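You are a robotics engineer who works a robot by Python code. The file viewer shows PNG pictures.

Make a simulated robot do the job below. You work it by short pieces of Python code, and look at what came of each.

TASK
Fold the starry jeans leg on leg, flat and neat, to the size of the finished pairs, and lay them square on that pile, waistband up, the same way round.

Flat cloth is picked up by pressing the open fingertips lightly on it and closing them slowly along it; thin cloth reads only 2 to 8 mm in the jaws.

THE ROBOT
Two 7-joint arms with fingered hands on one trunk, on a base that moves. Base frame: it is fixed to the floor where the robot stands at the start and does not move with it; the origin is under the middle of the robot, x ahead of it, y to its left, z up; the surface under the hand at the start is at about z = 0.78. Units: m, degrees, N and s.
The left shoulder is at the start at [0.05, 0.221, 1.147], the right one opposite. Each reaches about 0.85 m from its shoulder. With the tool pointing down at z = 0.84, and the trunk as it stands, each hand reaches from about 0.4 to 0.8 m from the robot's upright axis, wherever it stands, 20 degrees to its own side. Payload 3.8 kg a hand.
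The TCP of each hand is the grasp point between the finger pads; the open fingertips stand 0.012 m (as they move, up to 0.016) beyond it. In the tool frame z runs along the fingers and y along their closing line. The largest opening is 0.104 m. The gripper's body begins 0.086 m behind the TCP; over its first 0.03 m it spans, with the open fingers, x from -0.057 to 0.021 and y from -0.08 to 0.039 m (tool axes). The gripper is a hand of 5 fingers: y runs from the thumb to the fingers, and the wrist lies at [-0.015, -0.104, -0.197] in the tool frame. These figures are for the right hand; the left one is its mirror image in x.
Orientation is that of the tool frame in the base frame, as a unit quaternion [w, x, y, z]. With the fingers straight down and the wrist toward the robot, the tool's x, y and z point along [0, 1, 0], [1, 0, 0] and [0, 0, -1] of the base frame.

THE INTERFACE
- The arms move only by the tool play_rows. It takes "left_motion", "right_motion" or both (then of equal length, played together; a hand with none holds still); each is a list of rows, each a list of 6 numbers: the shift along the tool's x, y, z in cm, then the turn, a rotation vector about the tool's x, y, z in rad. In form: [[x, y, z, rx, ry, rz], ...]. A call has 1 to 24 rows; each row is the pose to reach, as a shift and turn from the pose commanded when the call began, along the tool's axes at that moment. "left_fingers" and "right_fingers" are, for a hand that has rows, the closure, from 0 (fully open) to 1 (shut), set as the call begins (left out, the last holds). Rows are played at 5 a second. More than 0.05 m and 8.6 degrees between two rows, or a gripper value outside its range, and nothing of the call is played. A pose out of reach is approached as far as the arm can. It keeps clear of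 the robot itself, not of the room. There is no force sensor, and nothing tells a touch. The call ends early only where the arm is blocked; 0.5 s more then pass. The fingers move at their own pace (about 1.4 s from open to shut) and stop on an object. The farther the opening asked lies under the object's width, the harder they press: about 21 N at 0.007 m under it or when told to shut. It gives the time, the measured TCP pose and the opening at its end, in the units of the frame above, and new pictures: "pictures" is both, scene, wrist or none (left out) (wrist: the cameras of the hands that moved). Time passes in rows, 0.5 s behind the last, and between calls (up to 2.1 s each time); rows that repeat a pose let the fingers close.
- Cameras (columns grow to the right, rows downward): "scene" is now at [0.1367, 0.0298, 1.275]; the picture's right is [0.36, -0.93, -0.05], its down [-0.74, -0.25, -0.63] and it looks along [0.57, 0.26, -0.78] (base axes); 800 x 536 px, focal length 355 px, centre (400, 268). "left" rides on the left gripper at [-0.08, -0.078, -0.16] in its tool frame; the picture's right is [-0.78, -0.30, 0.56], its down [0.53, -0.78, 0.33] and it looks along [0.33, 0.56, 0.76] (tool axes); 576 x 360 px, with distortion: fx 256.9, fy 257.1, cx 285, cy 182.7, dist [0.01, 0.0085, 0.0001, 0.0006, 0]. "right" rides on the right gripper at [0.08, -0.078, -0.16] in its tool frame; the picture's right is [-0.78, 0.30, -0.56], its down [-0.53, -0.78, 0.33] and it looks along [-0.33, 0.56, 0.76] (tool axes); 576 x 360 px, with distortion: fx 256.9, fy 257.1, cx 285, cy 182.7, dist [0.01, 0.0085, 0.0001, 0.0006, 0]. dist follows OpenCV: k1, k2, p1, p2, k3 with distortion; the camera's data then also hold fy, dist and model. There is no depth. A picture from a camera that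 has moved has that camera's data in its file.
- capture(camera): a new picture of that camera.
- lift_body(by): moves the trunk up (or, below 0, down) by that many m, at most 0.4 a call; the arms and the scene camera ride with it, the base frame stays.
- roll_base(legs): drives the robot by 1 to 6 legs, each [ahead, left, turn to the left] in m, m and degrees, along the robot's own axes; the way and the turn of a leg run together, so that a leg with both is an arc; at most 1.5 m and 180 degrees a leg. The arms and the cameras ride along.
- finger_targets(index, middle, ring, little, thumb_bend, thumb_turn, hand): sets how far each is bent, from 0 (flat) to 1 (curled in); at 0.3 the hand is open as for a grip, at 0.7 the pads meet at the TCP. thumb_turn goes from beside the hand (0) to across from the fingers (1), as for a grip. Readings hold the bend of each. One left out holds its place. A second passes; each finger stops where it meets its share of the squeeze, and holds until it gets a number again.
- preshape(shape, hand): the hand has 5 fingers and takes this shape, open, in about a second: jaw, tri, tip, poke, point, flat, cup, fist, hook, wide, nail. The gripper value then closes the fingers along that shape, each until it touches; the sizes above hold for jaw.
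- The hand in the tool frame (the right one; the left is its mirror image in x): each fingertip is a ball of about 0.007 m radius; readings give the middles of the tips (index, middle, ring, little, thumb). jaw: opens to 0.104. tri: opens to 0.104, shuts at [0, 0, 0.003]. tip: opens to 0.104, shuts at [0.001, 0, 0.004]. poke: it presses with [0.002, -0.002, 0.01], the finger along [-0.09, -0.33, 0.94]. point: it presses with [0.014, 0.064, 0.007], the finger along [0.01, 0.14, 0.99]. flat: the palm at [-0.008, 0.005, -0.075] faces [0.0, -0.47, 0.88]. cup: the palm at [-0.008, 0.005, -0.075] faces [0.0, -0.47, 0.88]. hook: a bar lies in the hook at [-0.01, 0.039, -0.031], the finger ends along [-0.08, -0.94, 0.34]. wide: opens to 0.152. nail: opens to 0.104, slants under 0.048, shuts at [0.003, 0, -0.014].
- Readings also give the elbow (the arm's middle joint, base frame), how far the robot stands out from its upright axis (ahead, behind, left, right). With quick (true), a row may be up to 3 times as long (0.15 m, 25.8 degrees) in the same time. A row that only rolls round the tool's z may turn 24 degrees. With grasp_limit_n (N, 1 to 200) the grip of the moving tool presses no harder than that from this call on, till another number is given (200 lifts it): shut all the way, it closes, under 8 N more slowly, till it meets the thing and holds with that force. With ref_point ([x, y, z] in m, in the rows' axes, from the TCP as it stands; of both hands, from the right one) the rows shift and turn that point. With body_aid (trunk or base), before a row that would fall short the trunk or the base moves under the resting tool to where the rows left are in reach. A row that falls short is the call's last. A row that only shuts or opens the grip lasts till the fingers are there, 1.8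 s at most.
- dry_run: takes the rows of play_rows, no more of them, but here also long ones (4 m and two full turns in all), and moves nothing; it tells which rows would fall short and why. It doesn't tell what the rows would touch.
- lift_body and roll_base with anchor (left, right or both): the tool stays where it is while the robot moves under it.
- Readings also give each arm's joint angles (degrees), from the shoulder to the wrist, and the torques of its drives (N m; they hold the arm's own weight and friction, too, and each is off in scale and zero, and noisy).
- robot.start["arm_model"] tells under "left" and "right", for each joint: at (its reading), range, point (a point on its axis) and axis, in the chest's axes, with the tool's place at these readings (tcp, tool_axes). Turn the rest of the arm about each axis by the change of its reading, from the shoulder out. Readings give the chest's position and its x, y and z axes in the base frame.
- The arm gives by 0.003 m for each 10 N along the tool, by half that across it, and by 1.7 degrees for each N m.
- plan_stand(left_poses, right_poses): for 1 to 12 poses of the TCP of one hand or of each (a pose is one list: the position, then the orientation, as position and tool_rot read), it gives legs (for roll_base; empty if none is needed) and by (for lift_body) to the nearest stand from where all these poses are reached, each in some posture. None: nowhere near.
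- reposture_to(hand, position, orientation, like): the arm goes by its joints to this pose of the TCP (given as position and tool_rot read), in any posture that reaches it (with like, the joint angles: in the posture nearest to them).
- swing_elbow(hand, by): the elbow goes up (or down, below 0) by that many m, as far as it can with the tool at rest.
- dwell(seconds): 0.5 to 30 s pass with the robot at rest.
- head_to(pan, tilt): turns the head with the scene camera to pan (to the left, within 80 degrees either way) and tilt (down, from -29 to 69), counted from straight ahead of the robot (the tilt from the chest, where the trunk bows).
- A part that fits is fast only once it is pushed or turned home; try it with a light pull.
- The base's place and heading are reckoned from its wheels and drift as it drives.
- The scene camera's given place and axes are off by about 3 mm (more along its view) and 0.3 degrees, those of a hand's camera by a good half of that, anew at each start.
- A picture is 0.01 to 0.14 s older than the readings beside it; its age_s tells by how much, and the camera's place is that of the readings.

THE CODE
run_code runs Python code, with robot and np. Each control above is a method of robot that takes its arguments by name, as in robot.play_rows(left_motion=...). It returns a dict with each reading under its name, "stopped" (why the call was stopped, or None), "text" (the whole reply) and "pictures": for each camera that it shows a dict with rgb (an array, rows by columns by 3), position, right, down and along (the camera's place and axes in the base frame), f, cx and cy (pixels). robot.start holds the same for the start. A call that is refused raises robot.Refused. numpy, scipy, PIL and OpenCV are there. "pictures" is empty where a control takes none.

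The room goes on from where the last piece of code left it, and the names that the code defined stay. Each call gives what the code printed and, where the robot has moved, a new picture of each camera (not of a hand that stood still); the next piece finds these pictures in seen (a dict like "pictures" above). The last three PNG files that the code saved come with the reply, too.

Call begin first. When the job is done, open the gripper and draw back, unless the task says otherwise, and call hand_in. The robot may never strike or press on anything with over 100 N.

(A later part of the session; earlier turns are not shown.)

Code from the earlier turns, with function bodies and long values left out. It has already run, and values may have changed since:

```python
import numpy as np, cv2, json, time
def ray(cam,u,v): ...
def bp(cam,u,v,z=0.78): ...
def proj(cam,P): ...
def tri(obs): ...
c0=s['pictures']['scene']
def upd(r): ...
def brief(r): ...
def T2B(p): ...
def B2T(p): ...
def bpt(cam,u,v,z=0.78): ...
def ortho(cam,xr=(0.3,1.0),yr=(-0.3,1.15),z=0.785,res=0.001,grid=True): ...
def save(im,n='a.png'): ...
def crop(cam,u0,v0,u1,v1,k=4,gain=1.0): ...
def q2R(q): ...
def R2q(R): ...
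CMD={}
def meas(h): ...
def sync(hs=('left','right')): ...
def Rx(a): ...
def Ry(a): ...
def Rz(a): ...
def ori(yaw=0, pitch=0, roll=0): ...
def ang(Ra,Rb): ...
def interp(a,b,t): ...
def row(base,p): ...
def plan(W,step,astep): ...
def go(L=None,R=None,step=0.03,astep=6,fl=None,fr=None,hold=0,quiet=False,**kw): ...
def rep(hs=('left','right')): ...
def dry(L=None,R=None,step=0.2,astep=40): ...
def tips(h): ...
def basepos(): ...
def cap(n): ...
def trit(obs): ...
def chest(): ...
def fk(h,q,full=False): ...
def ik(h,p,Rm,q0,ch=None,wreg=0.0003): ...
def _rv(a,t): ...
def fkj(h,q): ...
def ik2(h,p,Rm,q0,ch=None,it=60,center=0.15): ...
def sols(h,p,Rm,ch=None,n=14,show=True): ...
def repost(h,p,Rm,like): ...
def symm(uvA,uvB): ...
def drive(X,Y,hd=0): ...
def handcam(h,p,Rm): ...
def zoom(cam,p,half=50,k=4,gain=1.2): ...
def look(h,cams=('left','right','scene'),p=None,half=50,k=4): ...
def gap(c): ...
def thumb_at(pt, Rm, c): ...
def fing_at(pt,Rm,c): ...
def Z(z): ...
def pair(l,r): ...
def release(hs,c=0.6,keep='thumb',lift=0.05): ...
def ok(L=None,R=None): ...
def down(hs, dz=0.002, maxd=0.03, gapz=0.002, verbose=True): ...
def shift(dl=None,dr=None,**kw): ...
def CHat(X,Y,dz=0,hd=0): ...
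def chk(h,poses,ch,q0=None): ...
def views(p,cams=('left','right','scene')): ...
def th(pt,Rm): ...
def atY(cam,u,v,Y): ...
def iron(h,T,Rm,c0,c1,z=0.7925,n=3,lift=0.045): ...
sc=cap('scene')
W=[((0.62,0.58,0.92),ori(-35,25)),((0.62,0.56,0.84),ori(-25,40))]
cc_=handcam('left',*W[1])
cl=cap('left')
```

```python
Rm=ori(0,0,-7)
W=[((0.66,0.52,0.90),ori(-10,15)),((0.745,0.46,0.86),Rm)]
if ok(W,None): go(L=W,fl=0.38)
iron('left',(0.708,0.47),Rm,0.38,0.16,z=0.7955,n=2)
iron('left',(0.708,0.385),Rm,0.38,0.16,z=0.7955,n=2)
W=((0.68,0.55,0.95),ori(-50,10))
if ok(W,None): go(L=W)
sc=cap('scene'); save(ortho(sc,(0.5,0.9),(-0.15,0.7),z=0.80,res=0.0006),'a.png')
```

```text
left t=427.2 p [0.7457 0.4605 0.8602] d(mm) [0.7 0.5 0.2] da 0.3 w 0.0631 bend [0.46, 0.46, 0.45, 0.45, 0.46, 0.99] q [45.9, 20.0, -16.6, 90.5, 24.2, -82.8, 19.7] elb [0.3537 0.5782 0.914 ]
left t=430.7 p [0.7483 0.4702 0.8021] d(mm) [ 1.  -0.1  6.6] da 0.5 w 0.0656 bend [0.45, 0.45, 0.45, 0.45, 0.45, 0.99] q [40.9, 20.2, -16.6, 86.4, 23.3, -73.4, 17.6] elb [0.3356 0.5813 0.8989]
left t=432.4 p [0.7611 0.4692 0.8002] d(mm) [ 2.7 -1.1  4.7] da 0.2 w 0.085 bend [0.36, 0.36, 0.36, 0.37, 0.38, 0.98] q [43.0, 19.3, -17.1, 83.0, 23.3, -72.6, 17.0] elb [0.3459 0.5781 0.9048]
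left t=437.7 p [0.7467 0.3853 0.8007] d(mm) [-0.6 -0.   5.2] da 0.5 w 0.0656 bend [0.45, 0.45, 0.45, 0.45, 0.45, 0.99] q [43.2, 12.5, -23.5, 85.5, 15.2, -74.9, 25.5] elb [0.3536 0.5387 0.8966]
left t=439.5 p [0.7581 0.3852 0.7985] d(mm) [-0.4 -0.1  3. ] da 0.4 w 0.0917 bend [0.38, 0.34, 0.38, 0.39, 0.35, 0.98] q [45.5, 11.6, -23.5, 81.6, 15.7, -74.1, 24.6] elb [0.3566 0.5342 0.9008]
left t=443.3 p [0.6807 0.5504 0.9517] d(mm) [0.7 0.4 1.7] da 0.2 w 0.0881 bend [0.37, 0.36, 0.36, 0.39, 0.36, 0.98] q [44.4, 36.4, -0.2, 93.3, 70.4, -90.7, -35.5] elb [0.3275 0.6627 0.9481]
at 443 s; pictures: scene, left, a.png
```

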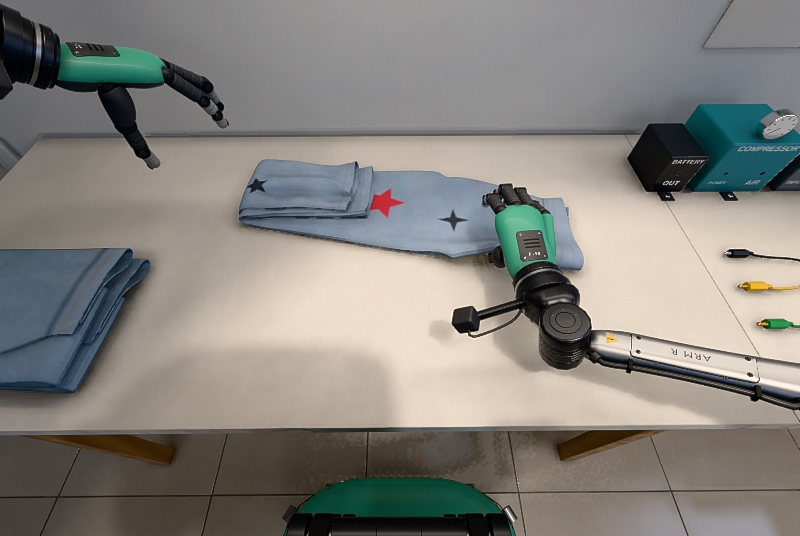

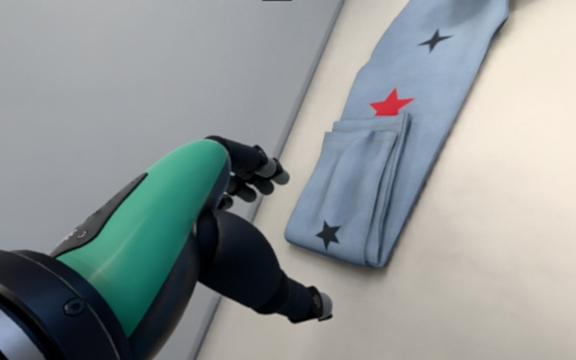

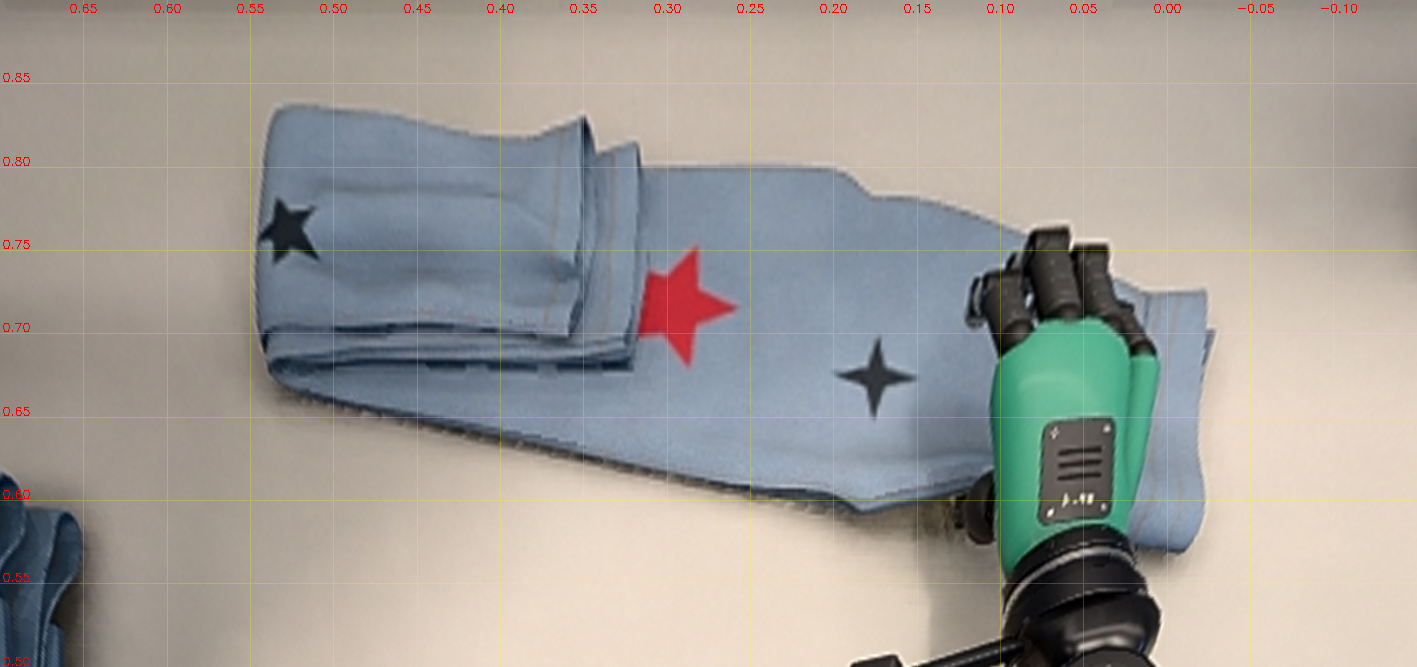

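```python
Rm=ori(0,0,-7)
W=[((0.755,0.42,0.86),Rm),((0.757,0.40,0.812),Rm)]
if ok(W,None):
    go(L=W[0],fl=0.55); go(L=W[1],step=0.01)
    go(L=((0.757,0.40,0.801),Rm),step=0.003,hold=1)
    shift((-0.012,-0.016,0),None,step=0.003,hold=1)
    shift((0,0,0.05),None,step=0.01)
Rp=ori(-80,-8,-6)
def pat(h,p,Rm,zc,up=0.04):
    key='L' if h=='left' else 'R'
    W=[((p[0],p[1],zc+up),Rm),((p[0],p[1],zc),Rm)]
    if not ok(**{key:W}): return
    go(**{key:W[0]},quiet=True); go(**{key:((p[0],p[1],zc+0.012),Rm)},step=0.01,quiet=True); go(**{key:W[1]},step=0.004,hold=2)
    go(**{key:W[0]},step=0.012,quiet=True)
go(L=((0.72,0.50,0.87),Rp),fl=0.9)
for x in (0.69,0.73,0.775): pat('left',(x,0.533),Rp,0.798)
W=((0.68,0.58,0.95),ori(-50,10))
if ok(W,None): go(L=W)
sc=cap('scene'); save(ortho(sc,(0.5,0.9),(-0.15,0.7),z=0.80,res=0.0006),'a.png')
```

```text
left t=445.6 p [0.756  0.4199 0.8605] d(mm) [ 1.  -0.1  0.5] da 0.3 w 0.0467 bend [0.52, 0.52, 0.52, 0.52, 0.53, 1.0] q [48.8, 16.6, -21.2, 87.9, 21.2, -81.9, 23.4] elb [0.3676 0.5605 0.918 ]
left t=447.1 p [0.7566 0.3999 0.8119] d(mm) [-0.4 -0.1 -0.1] da 0.4 w 0.0467 bend [0.52, 0.52, 0.52, 0.52, 0.53, 1.0] q [45.8, 14.5, -23.6, 84.1, 18.1, -75.4, 24.6] elb [0.3605 0.5522 0.9059]
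left t=448.6 p [0.7579 0.4005 0.8035] d(mm) [0.9 0.5 2.5] da 0.5 w 0.0464 bend [0.52, 0.52, 0.52, 0.52, 0.53, 1.0] q [45.1, 14.5, -23.8, 83.4, 17.8, -74.0, 24.5] elb [0.3558 0.5526 0.9048]
left t=450.7 p [0.7456 0.3858 0.8037] d(mm) [0.6 1.8 2.7] da 0.6 w 0.0467 bend [0.52, 0.51, 0.52, 0.52, 0.52, 1.0] q [43.5, 13.7, -24.8, 86.5, 15.9, -75.4, 26.7] elb [0.3483 0.5482 0.8971]
left t=452.1 p [0.7449 0.385  0.853 ] d(mm) [-0.1  1.   2. ] da 0.5 w 0.0474 bend [0.52, 0.52, 0.52, 0.52, 0.51, 1.0] q [47.4, 13.4, -23.7, 89.4, 17.3, -82.3, 26.6] elb [0.3637 0.5453 0.9121]
left t=455.2 p [0.7202 0.5014 0.8696] d(mm) [ 0.2  1.4 -0.4] da 0.1 w 0.0107 bend [0.67, 0.66, 0.66, 0.66, 0.66, 1.0] q [70.1, 22.4, -24.1, 51.8, 63.5, -102.4, -66.9] elb [0.4201 0.5865 1.0085]
left t=458.6 p [0.6904 0.5324 0.8031] d(mm) [ 0.4 -0.6  5.1] da 0.7 w 0.0087 bend [0.66, 0.68, 0.67, 0.66, 0.66, 1.0] q [58.6, 27.3, -21.7, 58.4, 64.7, -98.2, -70.7] elb [0.3856 0.6122 0.9674]
left t=462.9 p [0.7317 0.5313 0.8028] d(mm) [ 1.7 -1.7  4.8] da 0.5 w 0.0104 bend [0.68, 0.67, 0.66, 0.66, 0.66, 1.0] q [71.7, 20.6, -24.9, 34.8, 61.2, -94.5, -79.8] elb [0.4262 0.5795 1.0154]
left hand would fall short: row 1, 2 (row 1: the arm is stretched; short by 0.026 m and 0.0 degrees; the last pose is in reach with the trunk moved by -0.2 m; with body_aid the robot looks for a place from which the rows are in reach)
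left t=466.1 p [0.6814 0.5815 0.9503] d(mm) [1.4 1.5 0.3] da 0.3 w 0.0095 bend [0.66, 0.66, 0.66, 0.66, 0.66, 1.0] q [45.1, 38.7, 1.3, 89.8, 72.5, -91.6, -39.4] elb [0.3245 0.6717 0.9555]
at 466 s; pictures: scene, left, a.png
```

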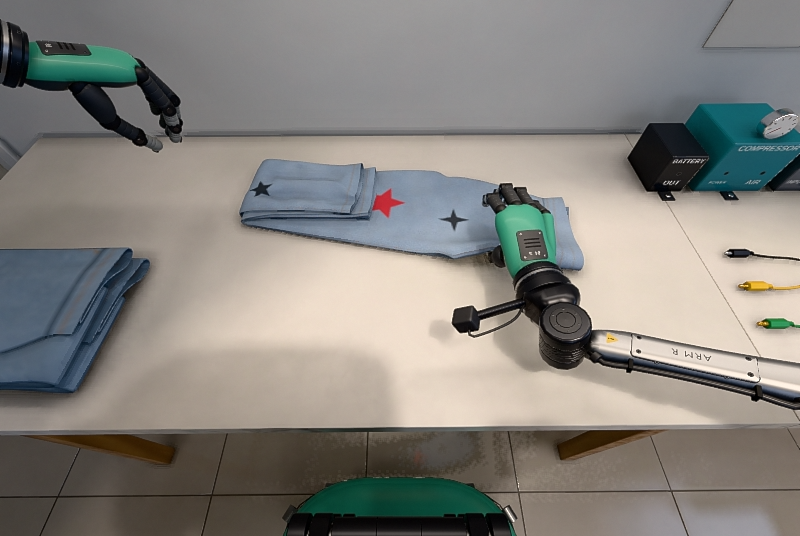

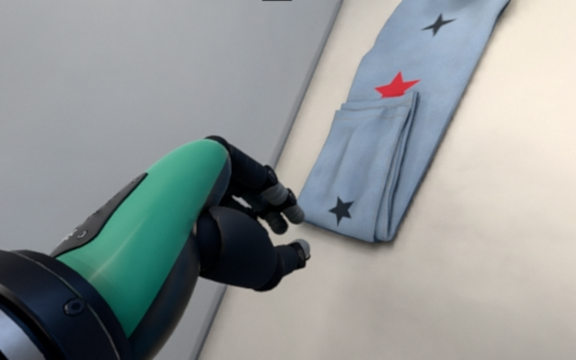

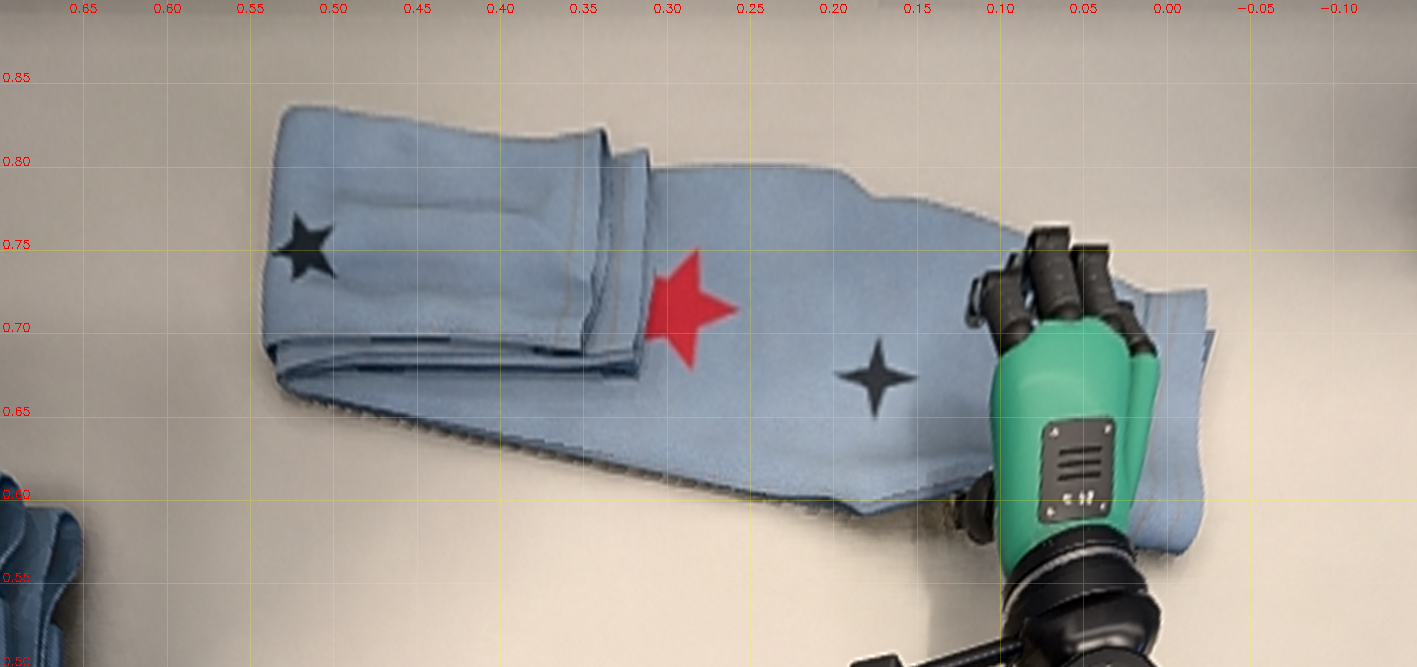

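```python
print('battery',bpt(sc,647,191,0.781),bpt(sc,628,158,0.781),'plug',bpt(sc,725,253,0.785))
print('batt top',trit([(sc,646,124),(c0,519,130)]))
r=upd(robot.roll_base(legs=[[0.0,-0.08,0]],anchor='right')); print(r['stopped']); rep(); sync(); print(basepos())
c=0.4
Wt=[(thumb_at((x,y,0.791),ori(yw,pt),c),ori(yw,pt)) for x,y,yw,pt in [(0.612,0.06,5,44),(0.608,0.015,15,42),(0.61,0.01,45,42),(0.62,0.008,65,42),(0.668,0.008,68,42)]]
for p,Rm in Wt: print(p+Rm@np.array([-0.015,-0.104,-0.197]), p+Rm@np.array([0.08,-0.078,-0.16]))
print(dry(R=Wt))
Rl=ori(-25,0,-7); WL=[((0.70,0.30,0.90),Rl),((0.70,0.235,0.83),Rl)]
if ok(WL,None): go(L=WL,fl=0.3); go(L=((0.70,0.235,0.7965),Rl),step=0.006,hold=1)
```

```text
battery [ 0.7605 -0.2014  0.781 ] [ 0.8577 -0.2022  0.781 ] plug [ 0.6098 -0.2651  0.785 ]
batt top (array([ 0.8355, -0.178 ,  0.8731]), array([0.5, 0.5]))
None
left t=468.2 p [0.6802 0.501  0.9507] d(mm) [  0.2 -79.    0.7] da 0.3 w 0.0095 bend [0.66, 0.66, 0.66, 0.66, 0.66, 1.0] q [45.0, 38.7, 1.2, 89.6, 72.4, -91.6, -39.5] elb [0.322  0.5907 0.9545]
right t=468.2 p [0.6367 0.1219 0.8195] d(mm) [0.6 0.2 0. ] da 0.1 w 0.0619 bend [0.46, 0.46, 0.46, 0.46, 0.46, 0.99] q [51.4, 44.1, -84.5, 117.4, -39.9, -69.1, 97.0] elb [ 0.3179 -0.2154  0.9522]
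(array([0.1076, 0.1914]), np.float64(-0.29999999999999893))
[0.4283 0.0289 0.8887] [0.4643 0.1274 0.8802]
[ 0.4359 -0.0466  0.8951] [0.4539 0.0565 0.885 ]
[ 0.4918 -0.1294  0.8951] [ 0.4558 -0.0311  0.885 ]
[ 0.5566 -0.1635  0.8951] [ 0.4891 -0.0834  0.885 ]
[ 0.6137 -0.1665  0.8951] [ 0.5421 -0.0901  0.885 ]
every row is in reach
right fingertips at the last pose, as now bent (base frame): [[0.638, 0.253, 0.842], [0.655, 0.252, 0.842], [0.671, 0.247, 0.844], [0.685, 0.24, 0.855], [0.638, 0.195, 0.791]]
left t=470.9 p [0.7016 0.237  0.8306] d(mm) [1.6 2.  0.6] da 0.3 w 0.0747 bend [0.42, 0.42, 0.42, 0.43, 0.41, 0.99] q [45.6, 14.7, -29.5, 91.5, 32.2, -77.9, 9.9] elb [0.3551 0.4679 0.9058]
left t=472.6 p [0.6999 0.2356 0.798 ] d(mm) [-0.1  0.6  1.5] da 0.4 w 0.0747 bend [0.42, 0.42, 0.42, 0.43, 0.41, 0.99] q [42.8, 14.7, -30.2, 89.5, 31.2, -73.1, 8.7] elb [0.345  0.4674 0.8969]
at 473 s; pictures: scene, left
```

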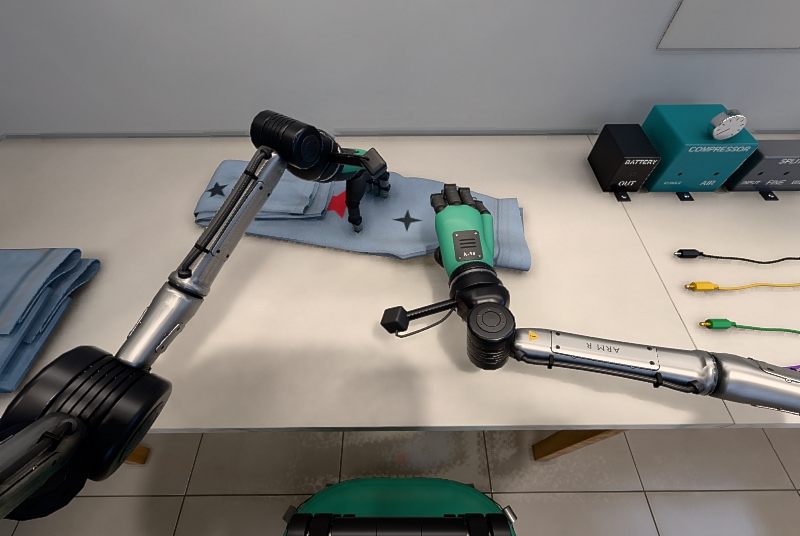

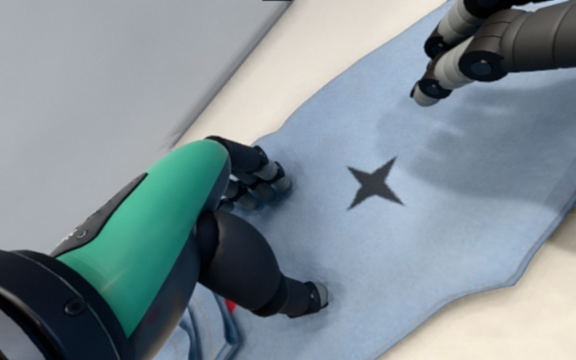

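```python
go(R=Wt[:2],step=0.008,astep=3,hold=1); ims=[views(tips('right')[4])]
go(R=Wt[2:4],step=0.006,astep=3,hold=1); ims.append(views(tips('right')[4])); print(tips('right')[4])
save(np.vstack(ims))
```

```text
right t=476.4 p [0.6344 0.0232 0.8204] d(mm) [0.4 1.3 2.1] da 0.2 w 0.0622 bend [0.46, 0.46, 0.46, 0.46, 0.46, 1.0] q [53.3, 68.0, -82.7, 122.2, -40.2, -43.3, 107.6] elb [ 0.2641 -0.2919  1.0229]
right t=481.7 p [0.6296 0.0331 0.8191] d(mm) [-1.7  0.7  0.8] da 0.2 w 0.0617 bend [0.46, 0.46, 0.46, 0.46, 0.46, 0.99] q [21.7, 45.5, -20.7, 93.0, -57.3, 49.5, 98.2] elb [ 0.2331 -0.2338  0.9201]
[0.6182 0.0085 0.7913]
at 482 s; pictures: scene, right, left, a.png
```

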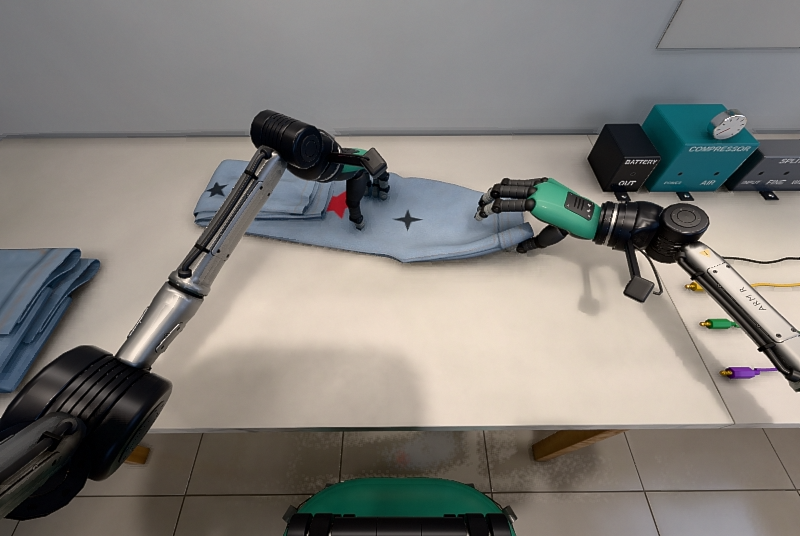

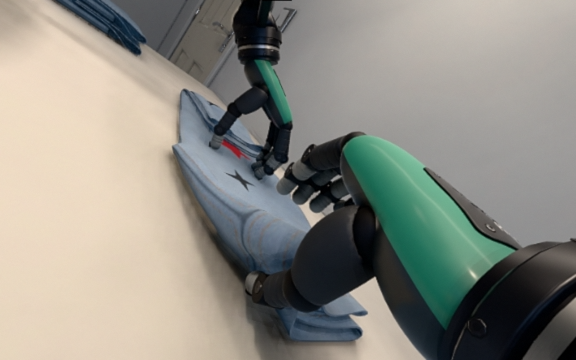

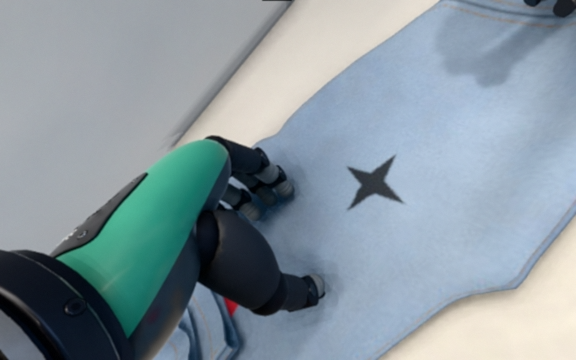

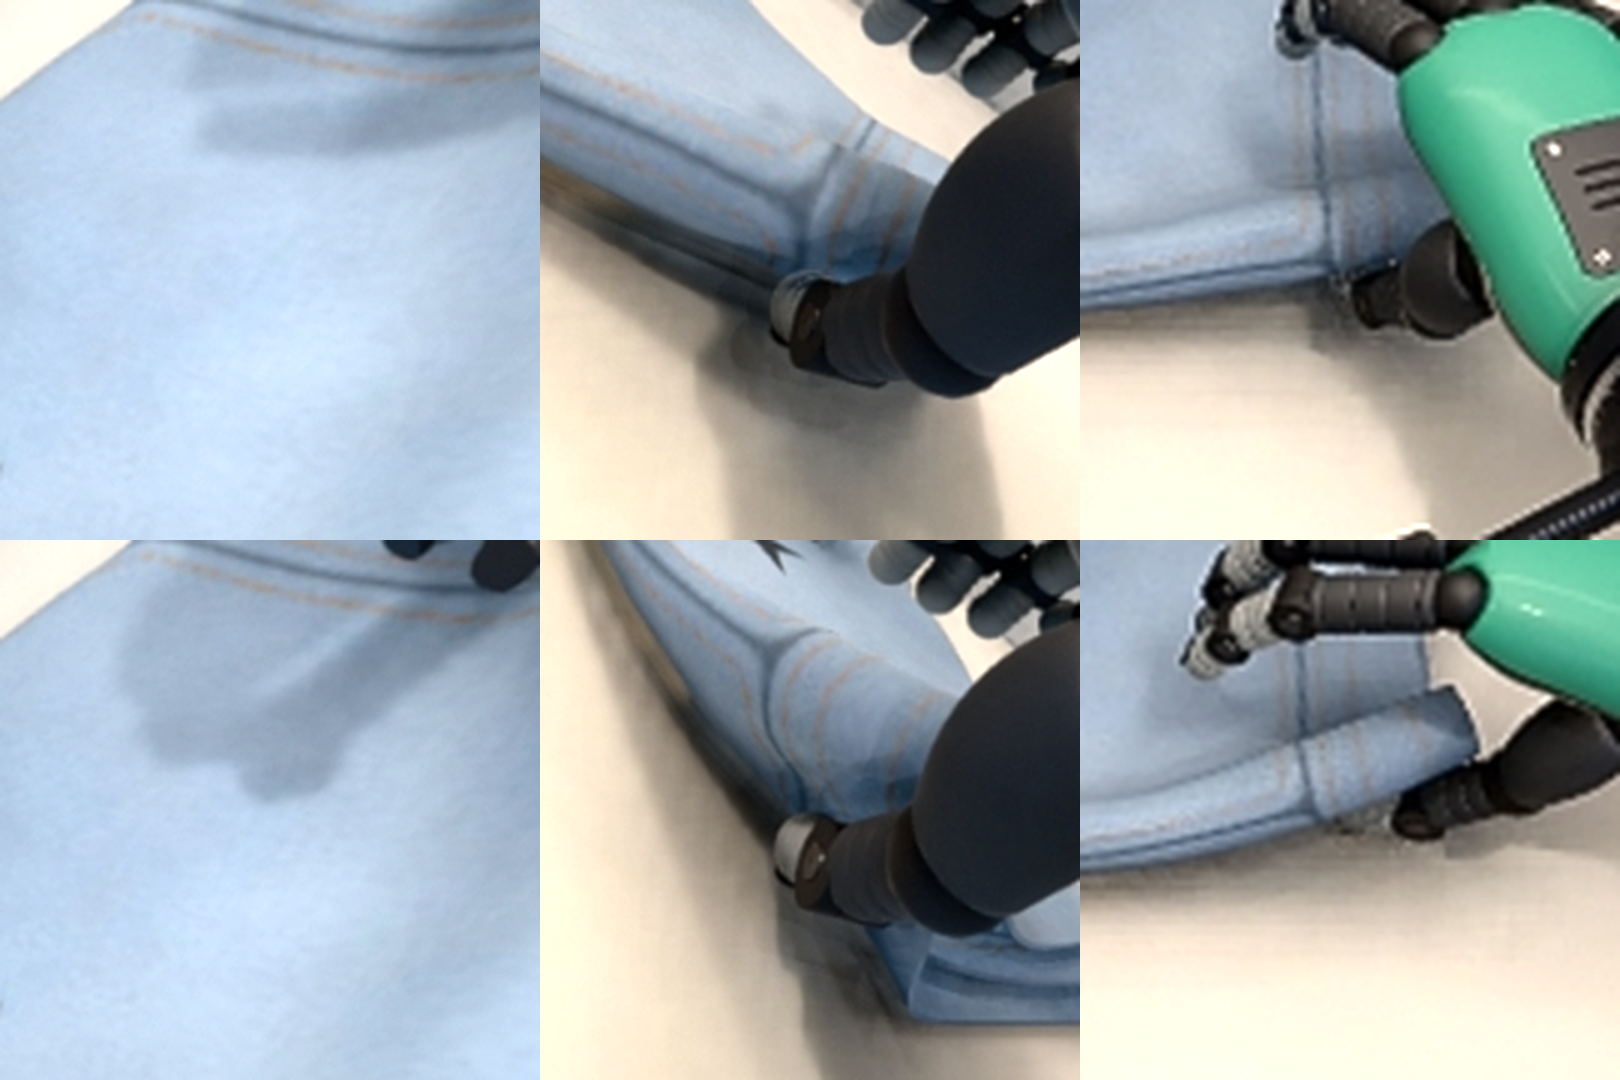

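```python
Rr=ori(80,44)
W=[(thumb_at((0.618,-0.008,0.7905),Rr,0.5),Rr)]
for p,Rm in W: print(p+Rm@np.array([-0.015,-0.104,-0.197]), p+Rm@np.array([0.08,-0.078,-0.16]))
if ok(None,W): go(R=W,fr=0.5,step=0.004,astep=2,hold=1)
ims=[views(tips('right')[4])]; save(np.vstack(ims)); print(tips('right')[4])
```

```text
[ 0.5999 -0.1971  0.8847] [ 0.514  -0.1368  0.8762]
right t=483.8 p [0.6222 0.0148 0.8158] d(mm) [0.4 0.8 0.5] da 0.1 w 0.0516 bend [0.5, 0.5, 0.5, 0.5, 0.5, 1.0] q [31.9, 42.0, -23.6, 77.2, -52.5, 72.1, 89.6] elb [ 0.2748 -0.222   0.925 ]
[ 0.6176 -0.0068  0.79  ]
at 484 s; pictures: scene, right, a.png
```

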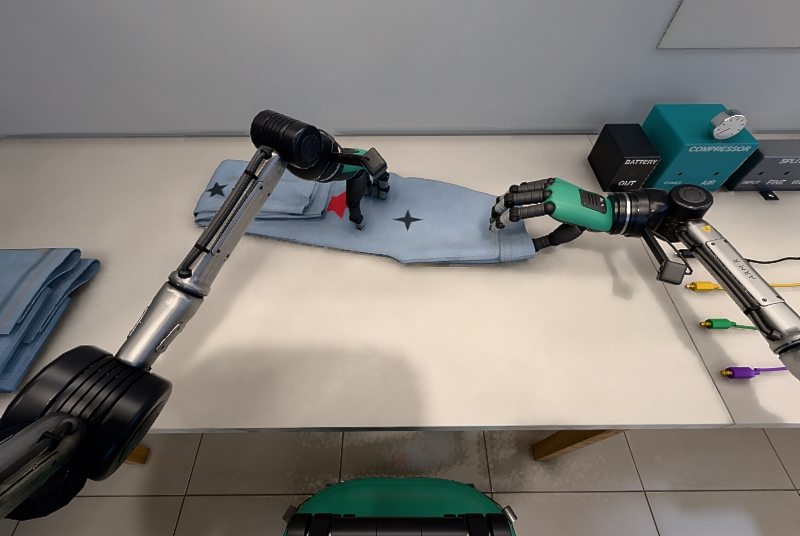

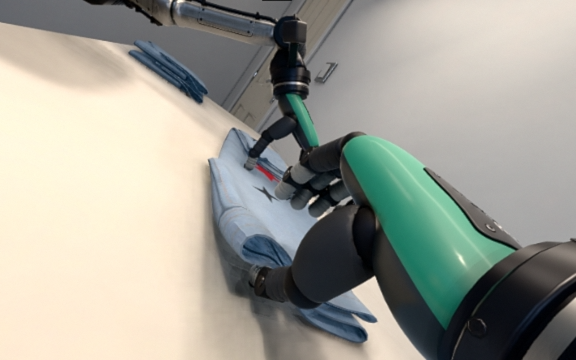

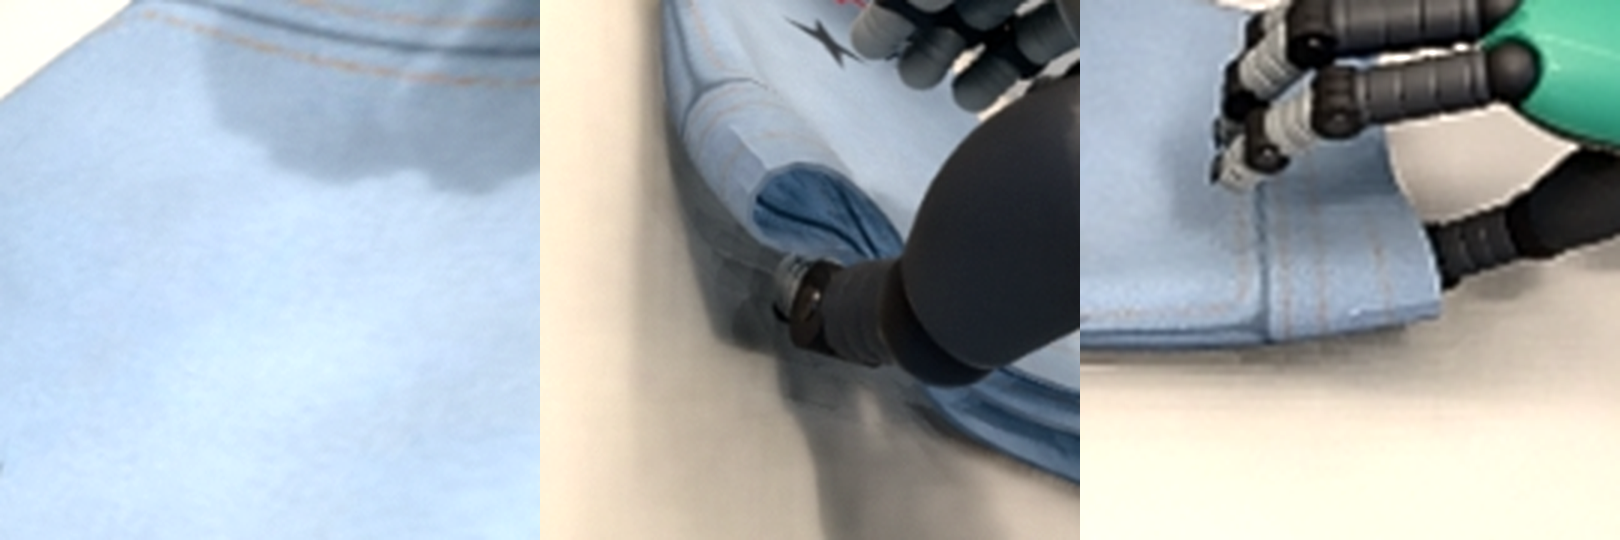

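```python
rep(['left','right'])
```

```text
left t=483.8 p [0.7015 0.2351 0.7974] d(mm) [1.5 0.1 0.9] da 0.5 w 0.0629 bend [0.46, 0.46, 0.51, 0.51, 0.46, 1.0] q [42.9, 14.7, -30.2, 89.4, 31.2, -73.0, 8.7] elb [0.344  0.4659 0.8959]
right t=483.8 p [0.6222 0.0148 0.8158] d(mm) [0.4 0.8 0.5] da 0.1 w 0.0516 bend [0.5, 0.5, 0.5, 0.5, 0.5, 1.0] q [31.9, 42.0, -23.6, 77.2, -52.5, 72.1, 89.6] elb [ 0.2748 -0.222   0.925 ]
at 484 s; pictures: none, as the robot has not moved
```

```python
s=cap('scene'); save(s['rgb'],'s.png')
save(ortho(s,(0.33,0.95),(-0.25,1.05),0.787,0.001),'o.png')
save(np.hstack([cap('left')['rgb'],cap('right')['rgb']]),'w.png')
print(tips('right'))
print(basepos())
```

```text
[[ 0.621   0.0422  0.8357]
 [ 0.6372  0.0393  0.8355]
 [ 0.6527  0.0347  0.8394]
 [ 0.6677  0.0238  0.8488]
 [ 0.6176 -0.0068  0.79  ]]
(array([0.1075, 0.1915]), np.float64(-0.29999999999999893))
at 484 s; pictures: s.png, o.png, w.png
```

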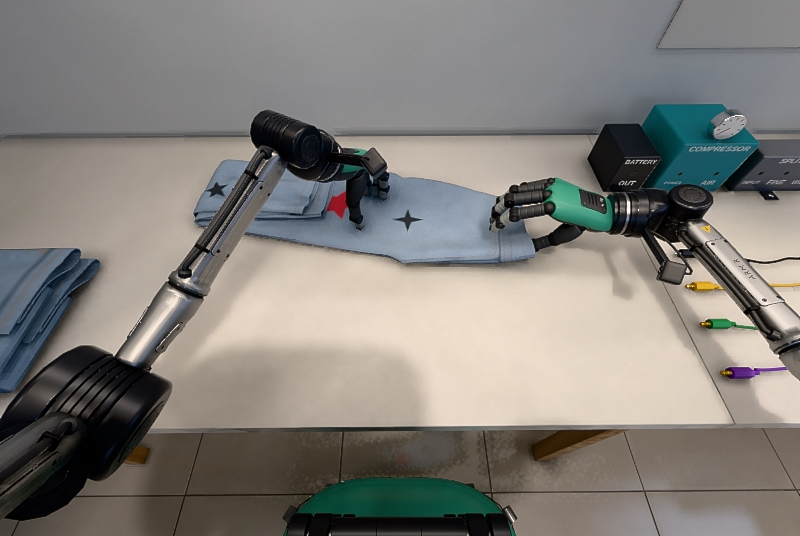

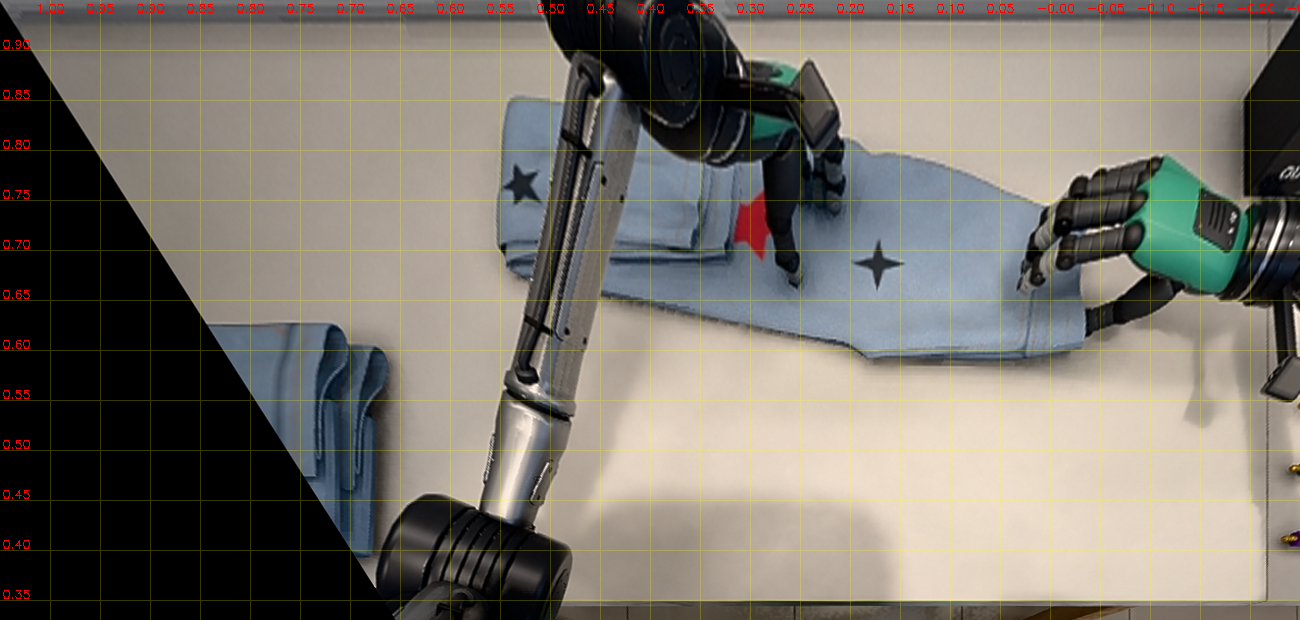

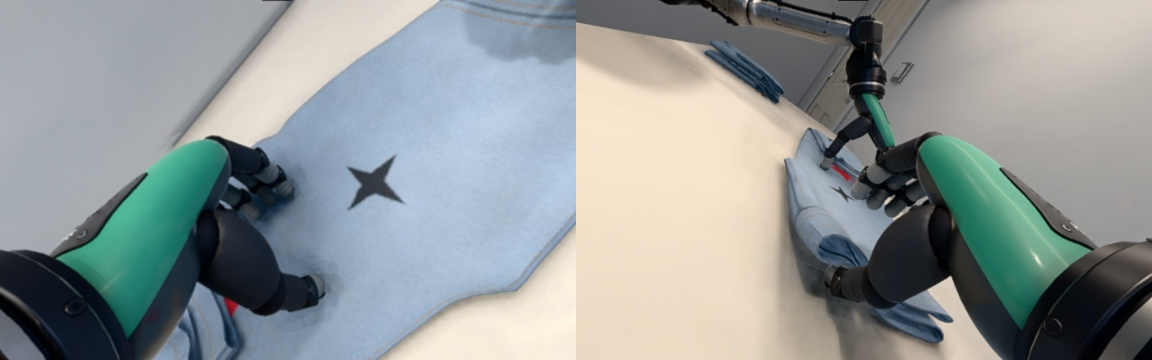

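```python
Rm=ori(80,44)
for pt in [(0.632,-0.004,0.7905),(0.645,0.002,0.7905)]:
    go(R=(thumb_at(pt,Rm,0.5),Rm),step=0.005,quiet=True)
rep(['right']); print(tips('right')[4])
save(views((0.65,0.0,0.795)),'v.png')
```

```text
right t=485.6 p [0.65   0.0241 0.814 ] d(mm) [ 1.2  0.1 -1.3] da 0.3 w 0.0516 bend [0.5, 0.5, 0.5, 0.5, 0.5, 1.0] q [38.2, 38.1, -26.4, 70.0, -54.3, 73.4, 89.3] elb [ 0.3004 -0.2015  0.9242]
[0.6454 0.0025 0.7882]
at 486 s; pictures: scene, right, v.png
```

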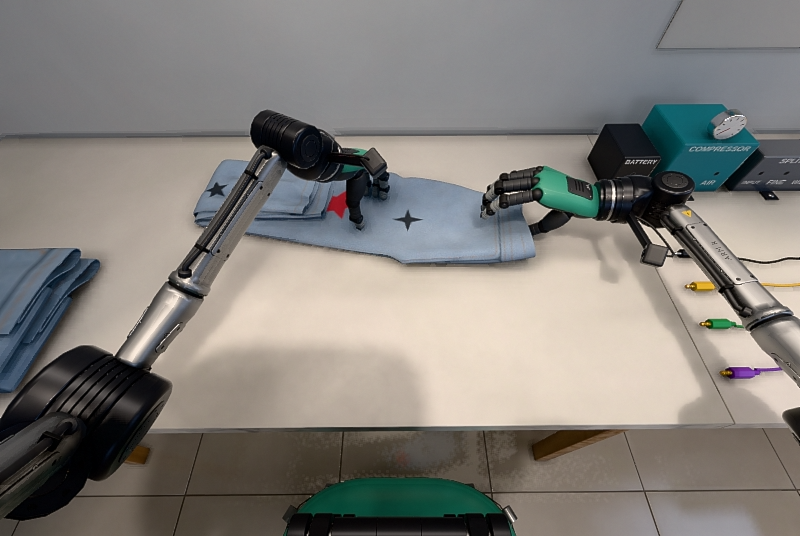

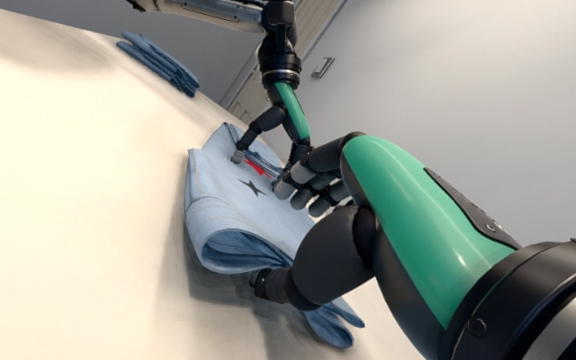

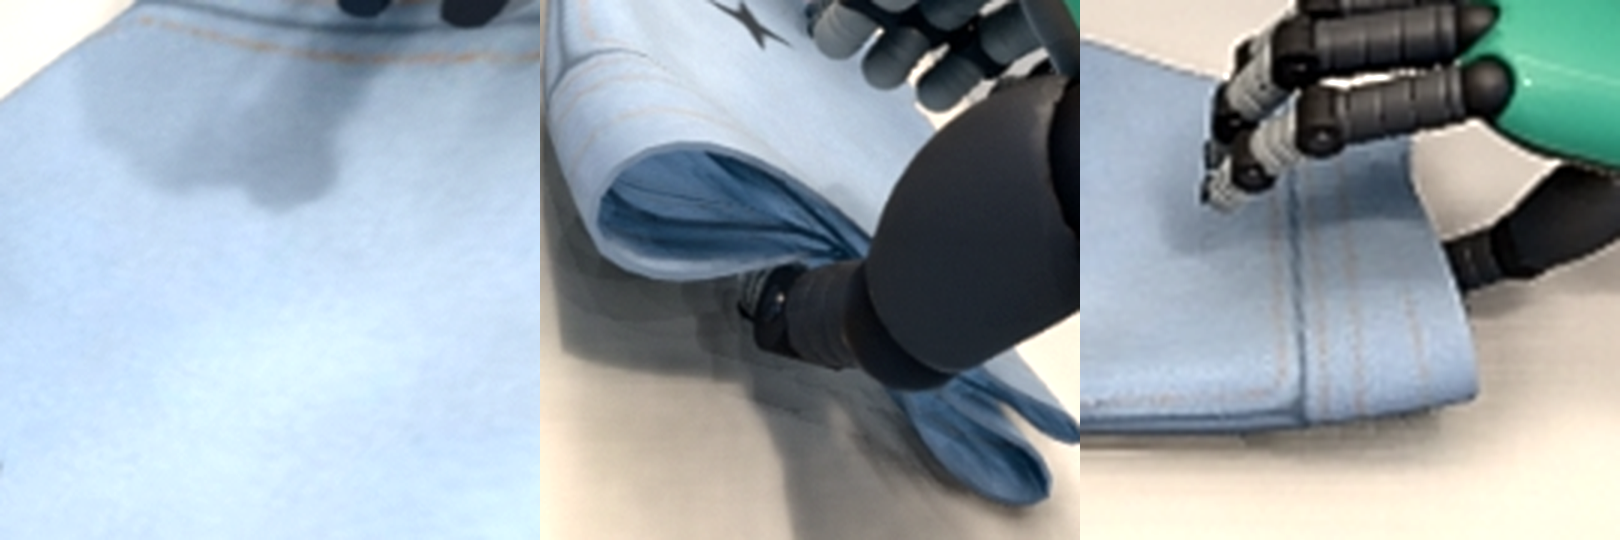

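```python
Rm=ori(80,44)
T=np.array((0.656,0.008,0.792))
go(R=(thumb_at(T,Rm,0.5),Rm),step=0.005,quiet=True)
for c in [0.62,0.74,0.84]:
    go(R=(thumb_at(T,Rm,c),Rm),fr=c,step=0.004,quiet=True)
    print(c,tips('right')[4])
go(R=(thumb_at(T+Z(0.002),Rm,0.95),Rm),fr=1.0,step=0.004,hold=3,grasp_limit_n=10)
print(tips('right'))
save(views((0.65,0.0,0.795)),'v.png')
```

```text
0.62 [0.6564 0.0117 0.7933]
0.74 [0.6578 0.0104 0.792 ]
0.84 [0.6568 0.01   0.7924]
right t=491.2 p [0.6567 0.0152 0.8033] d(mm) [-0.3  1.3  0.3] da 0.1 w 0.0 bend [0.66, 0.68, 0.71, 0.72, 0.7, 1.0] q [40.4, 36.5, -27.1, 64.2, -54.3, 75.7, 86.4] elb [ 0.3096 -0.195   0.9271]
[[0.6514 0.023  0.8032]
 [0.6698 0.0211 0.8035]
 [0.6853 0.0107 0.8027]
 [0.6973 0.0011 0.8133]
 [0.6557 0.0103 0.7927]]
at 491 s; pictures: scene, right, v.png
```

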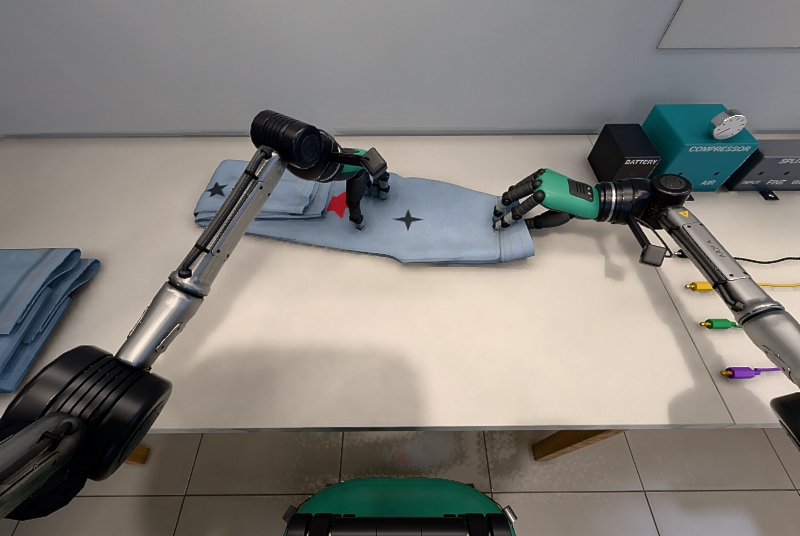

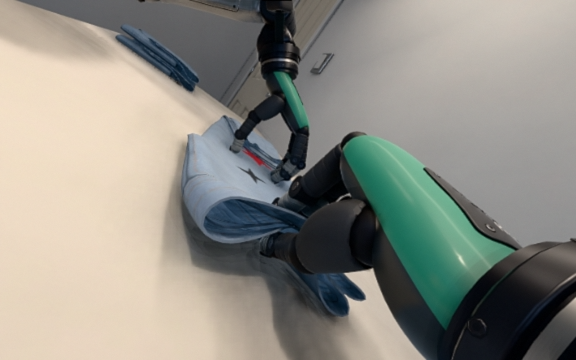

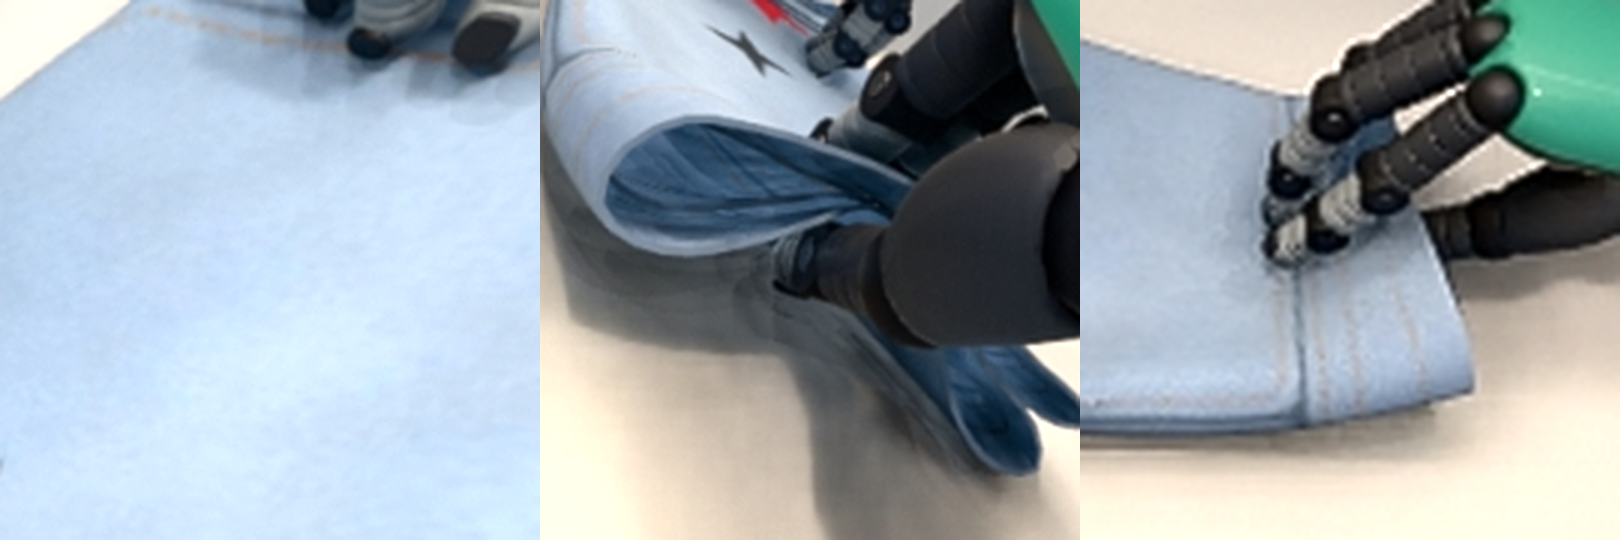

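```python
go(L=(CMD['left'][0]+Z(0.06),None),step=0.012,quiet=True)
WL=[((0.62,0.45,1.0),ori(-25,15,0)),((0.50,0.56,1.05),ori(-25,20,0))]
if ok(L=WL): go(L=WL,step=0.04)
pg,Rg=CMD['right']; print(pg)
def arcpose(Y,z,th,X=pg[0]): return (np.array([X,Y,z]),Rx(-th)@Rg)
print((Rx(-70)@Rg)[:,2],Rg[:,2])
W1=[arcpose(0.03,0.85,8),arcpose(0.09,0.93,22),arcpose(0.17,0.985,35),arcpose(0.26,1.005,48)]
print(ok(R=W1))
W2=W1+[arcpose(0.36,0.97,60),arcpose(0.45,0.90,70),arcpose(0.506,0.83,76)]
print(ok(R=W2))
```

```text
left t=495.8 p [0.4995 0.5595 1.0494] d(mm) [-0.5 -0.5 -0.6] da 0.3 w 0.0734 bend [0.42, 0.42, 0.42, 0.43, 0.42, 0.99] q [12.4, 39.2, 49.8, 132.0, 80.4, -99.2, -11.8] elb [0.2007 0.6131 0.9146]
[0.657  0.0139 0.803 ]
[ 0.1206 -0.442  -0.8889] [ 0.1206  0.6841 -0.7193]
True
right hand would fall short: row 6, 7 (row 6: joint 2 at its end (1 is at the shoulder); short by 0.074 m and 6.0 degrees; no clear posture reaches the last pose from here; it does with the base 0.141 m ahead and 0.141 to the left; with body_aid the robot looks for a place from which the rows are in reach)
False
at 496 s; pictures: scene, left
```

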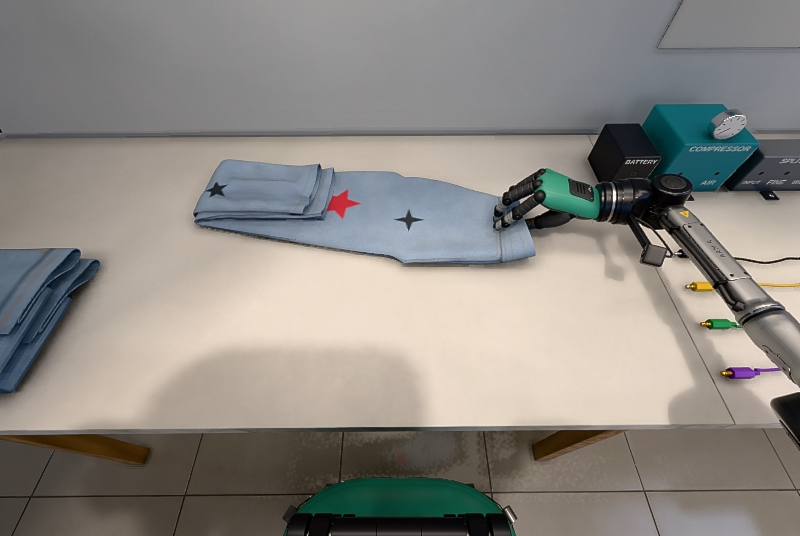

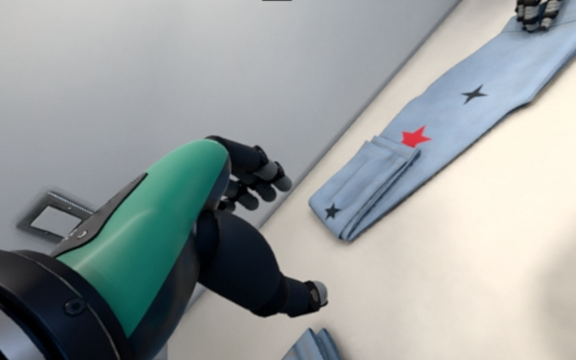

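```python
s0=cap('scene'); o0=ortho(s0,(0.5,0.9),(-0.1,0.7),0.787,0.0006)
save(o0,'o0.png')
go(R=W1[:2],step=0.015,astep=4)
save(views((0.66,0.1,0.88),('left','right','scene')),'v.png')
```

```text
right t=499.2 p [0.6558 0.0914 0.9311] d(mm) [-1.2  1.4  1.1] da 0.3 w 0.0 bend [0.66, 0.69, 0.72, 0.72, 0.7, 1.0] q [57.3, 42.5, -38.6, 92.0, -76.6, 67.1, 125.2] elb [ 0.3489 -0.2138  0.9872]
at 499 s; pictures: scene, right, o0.png, v.png
```

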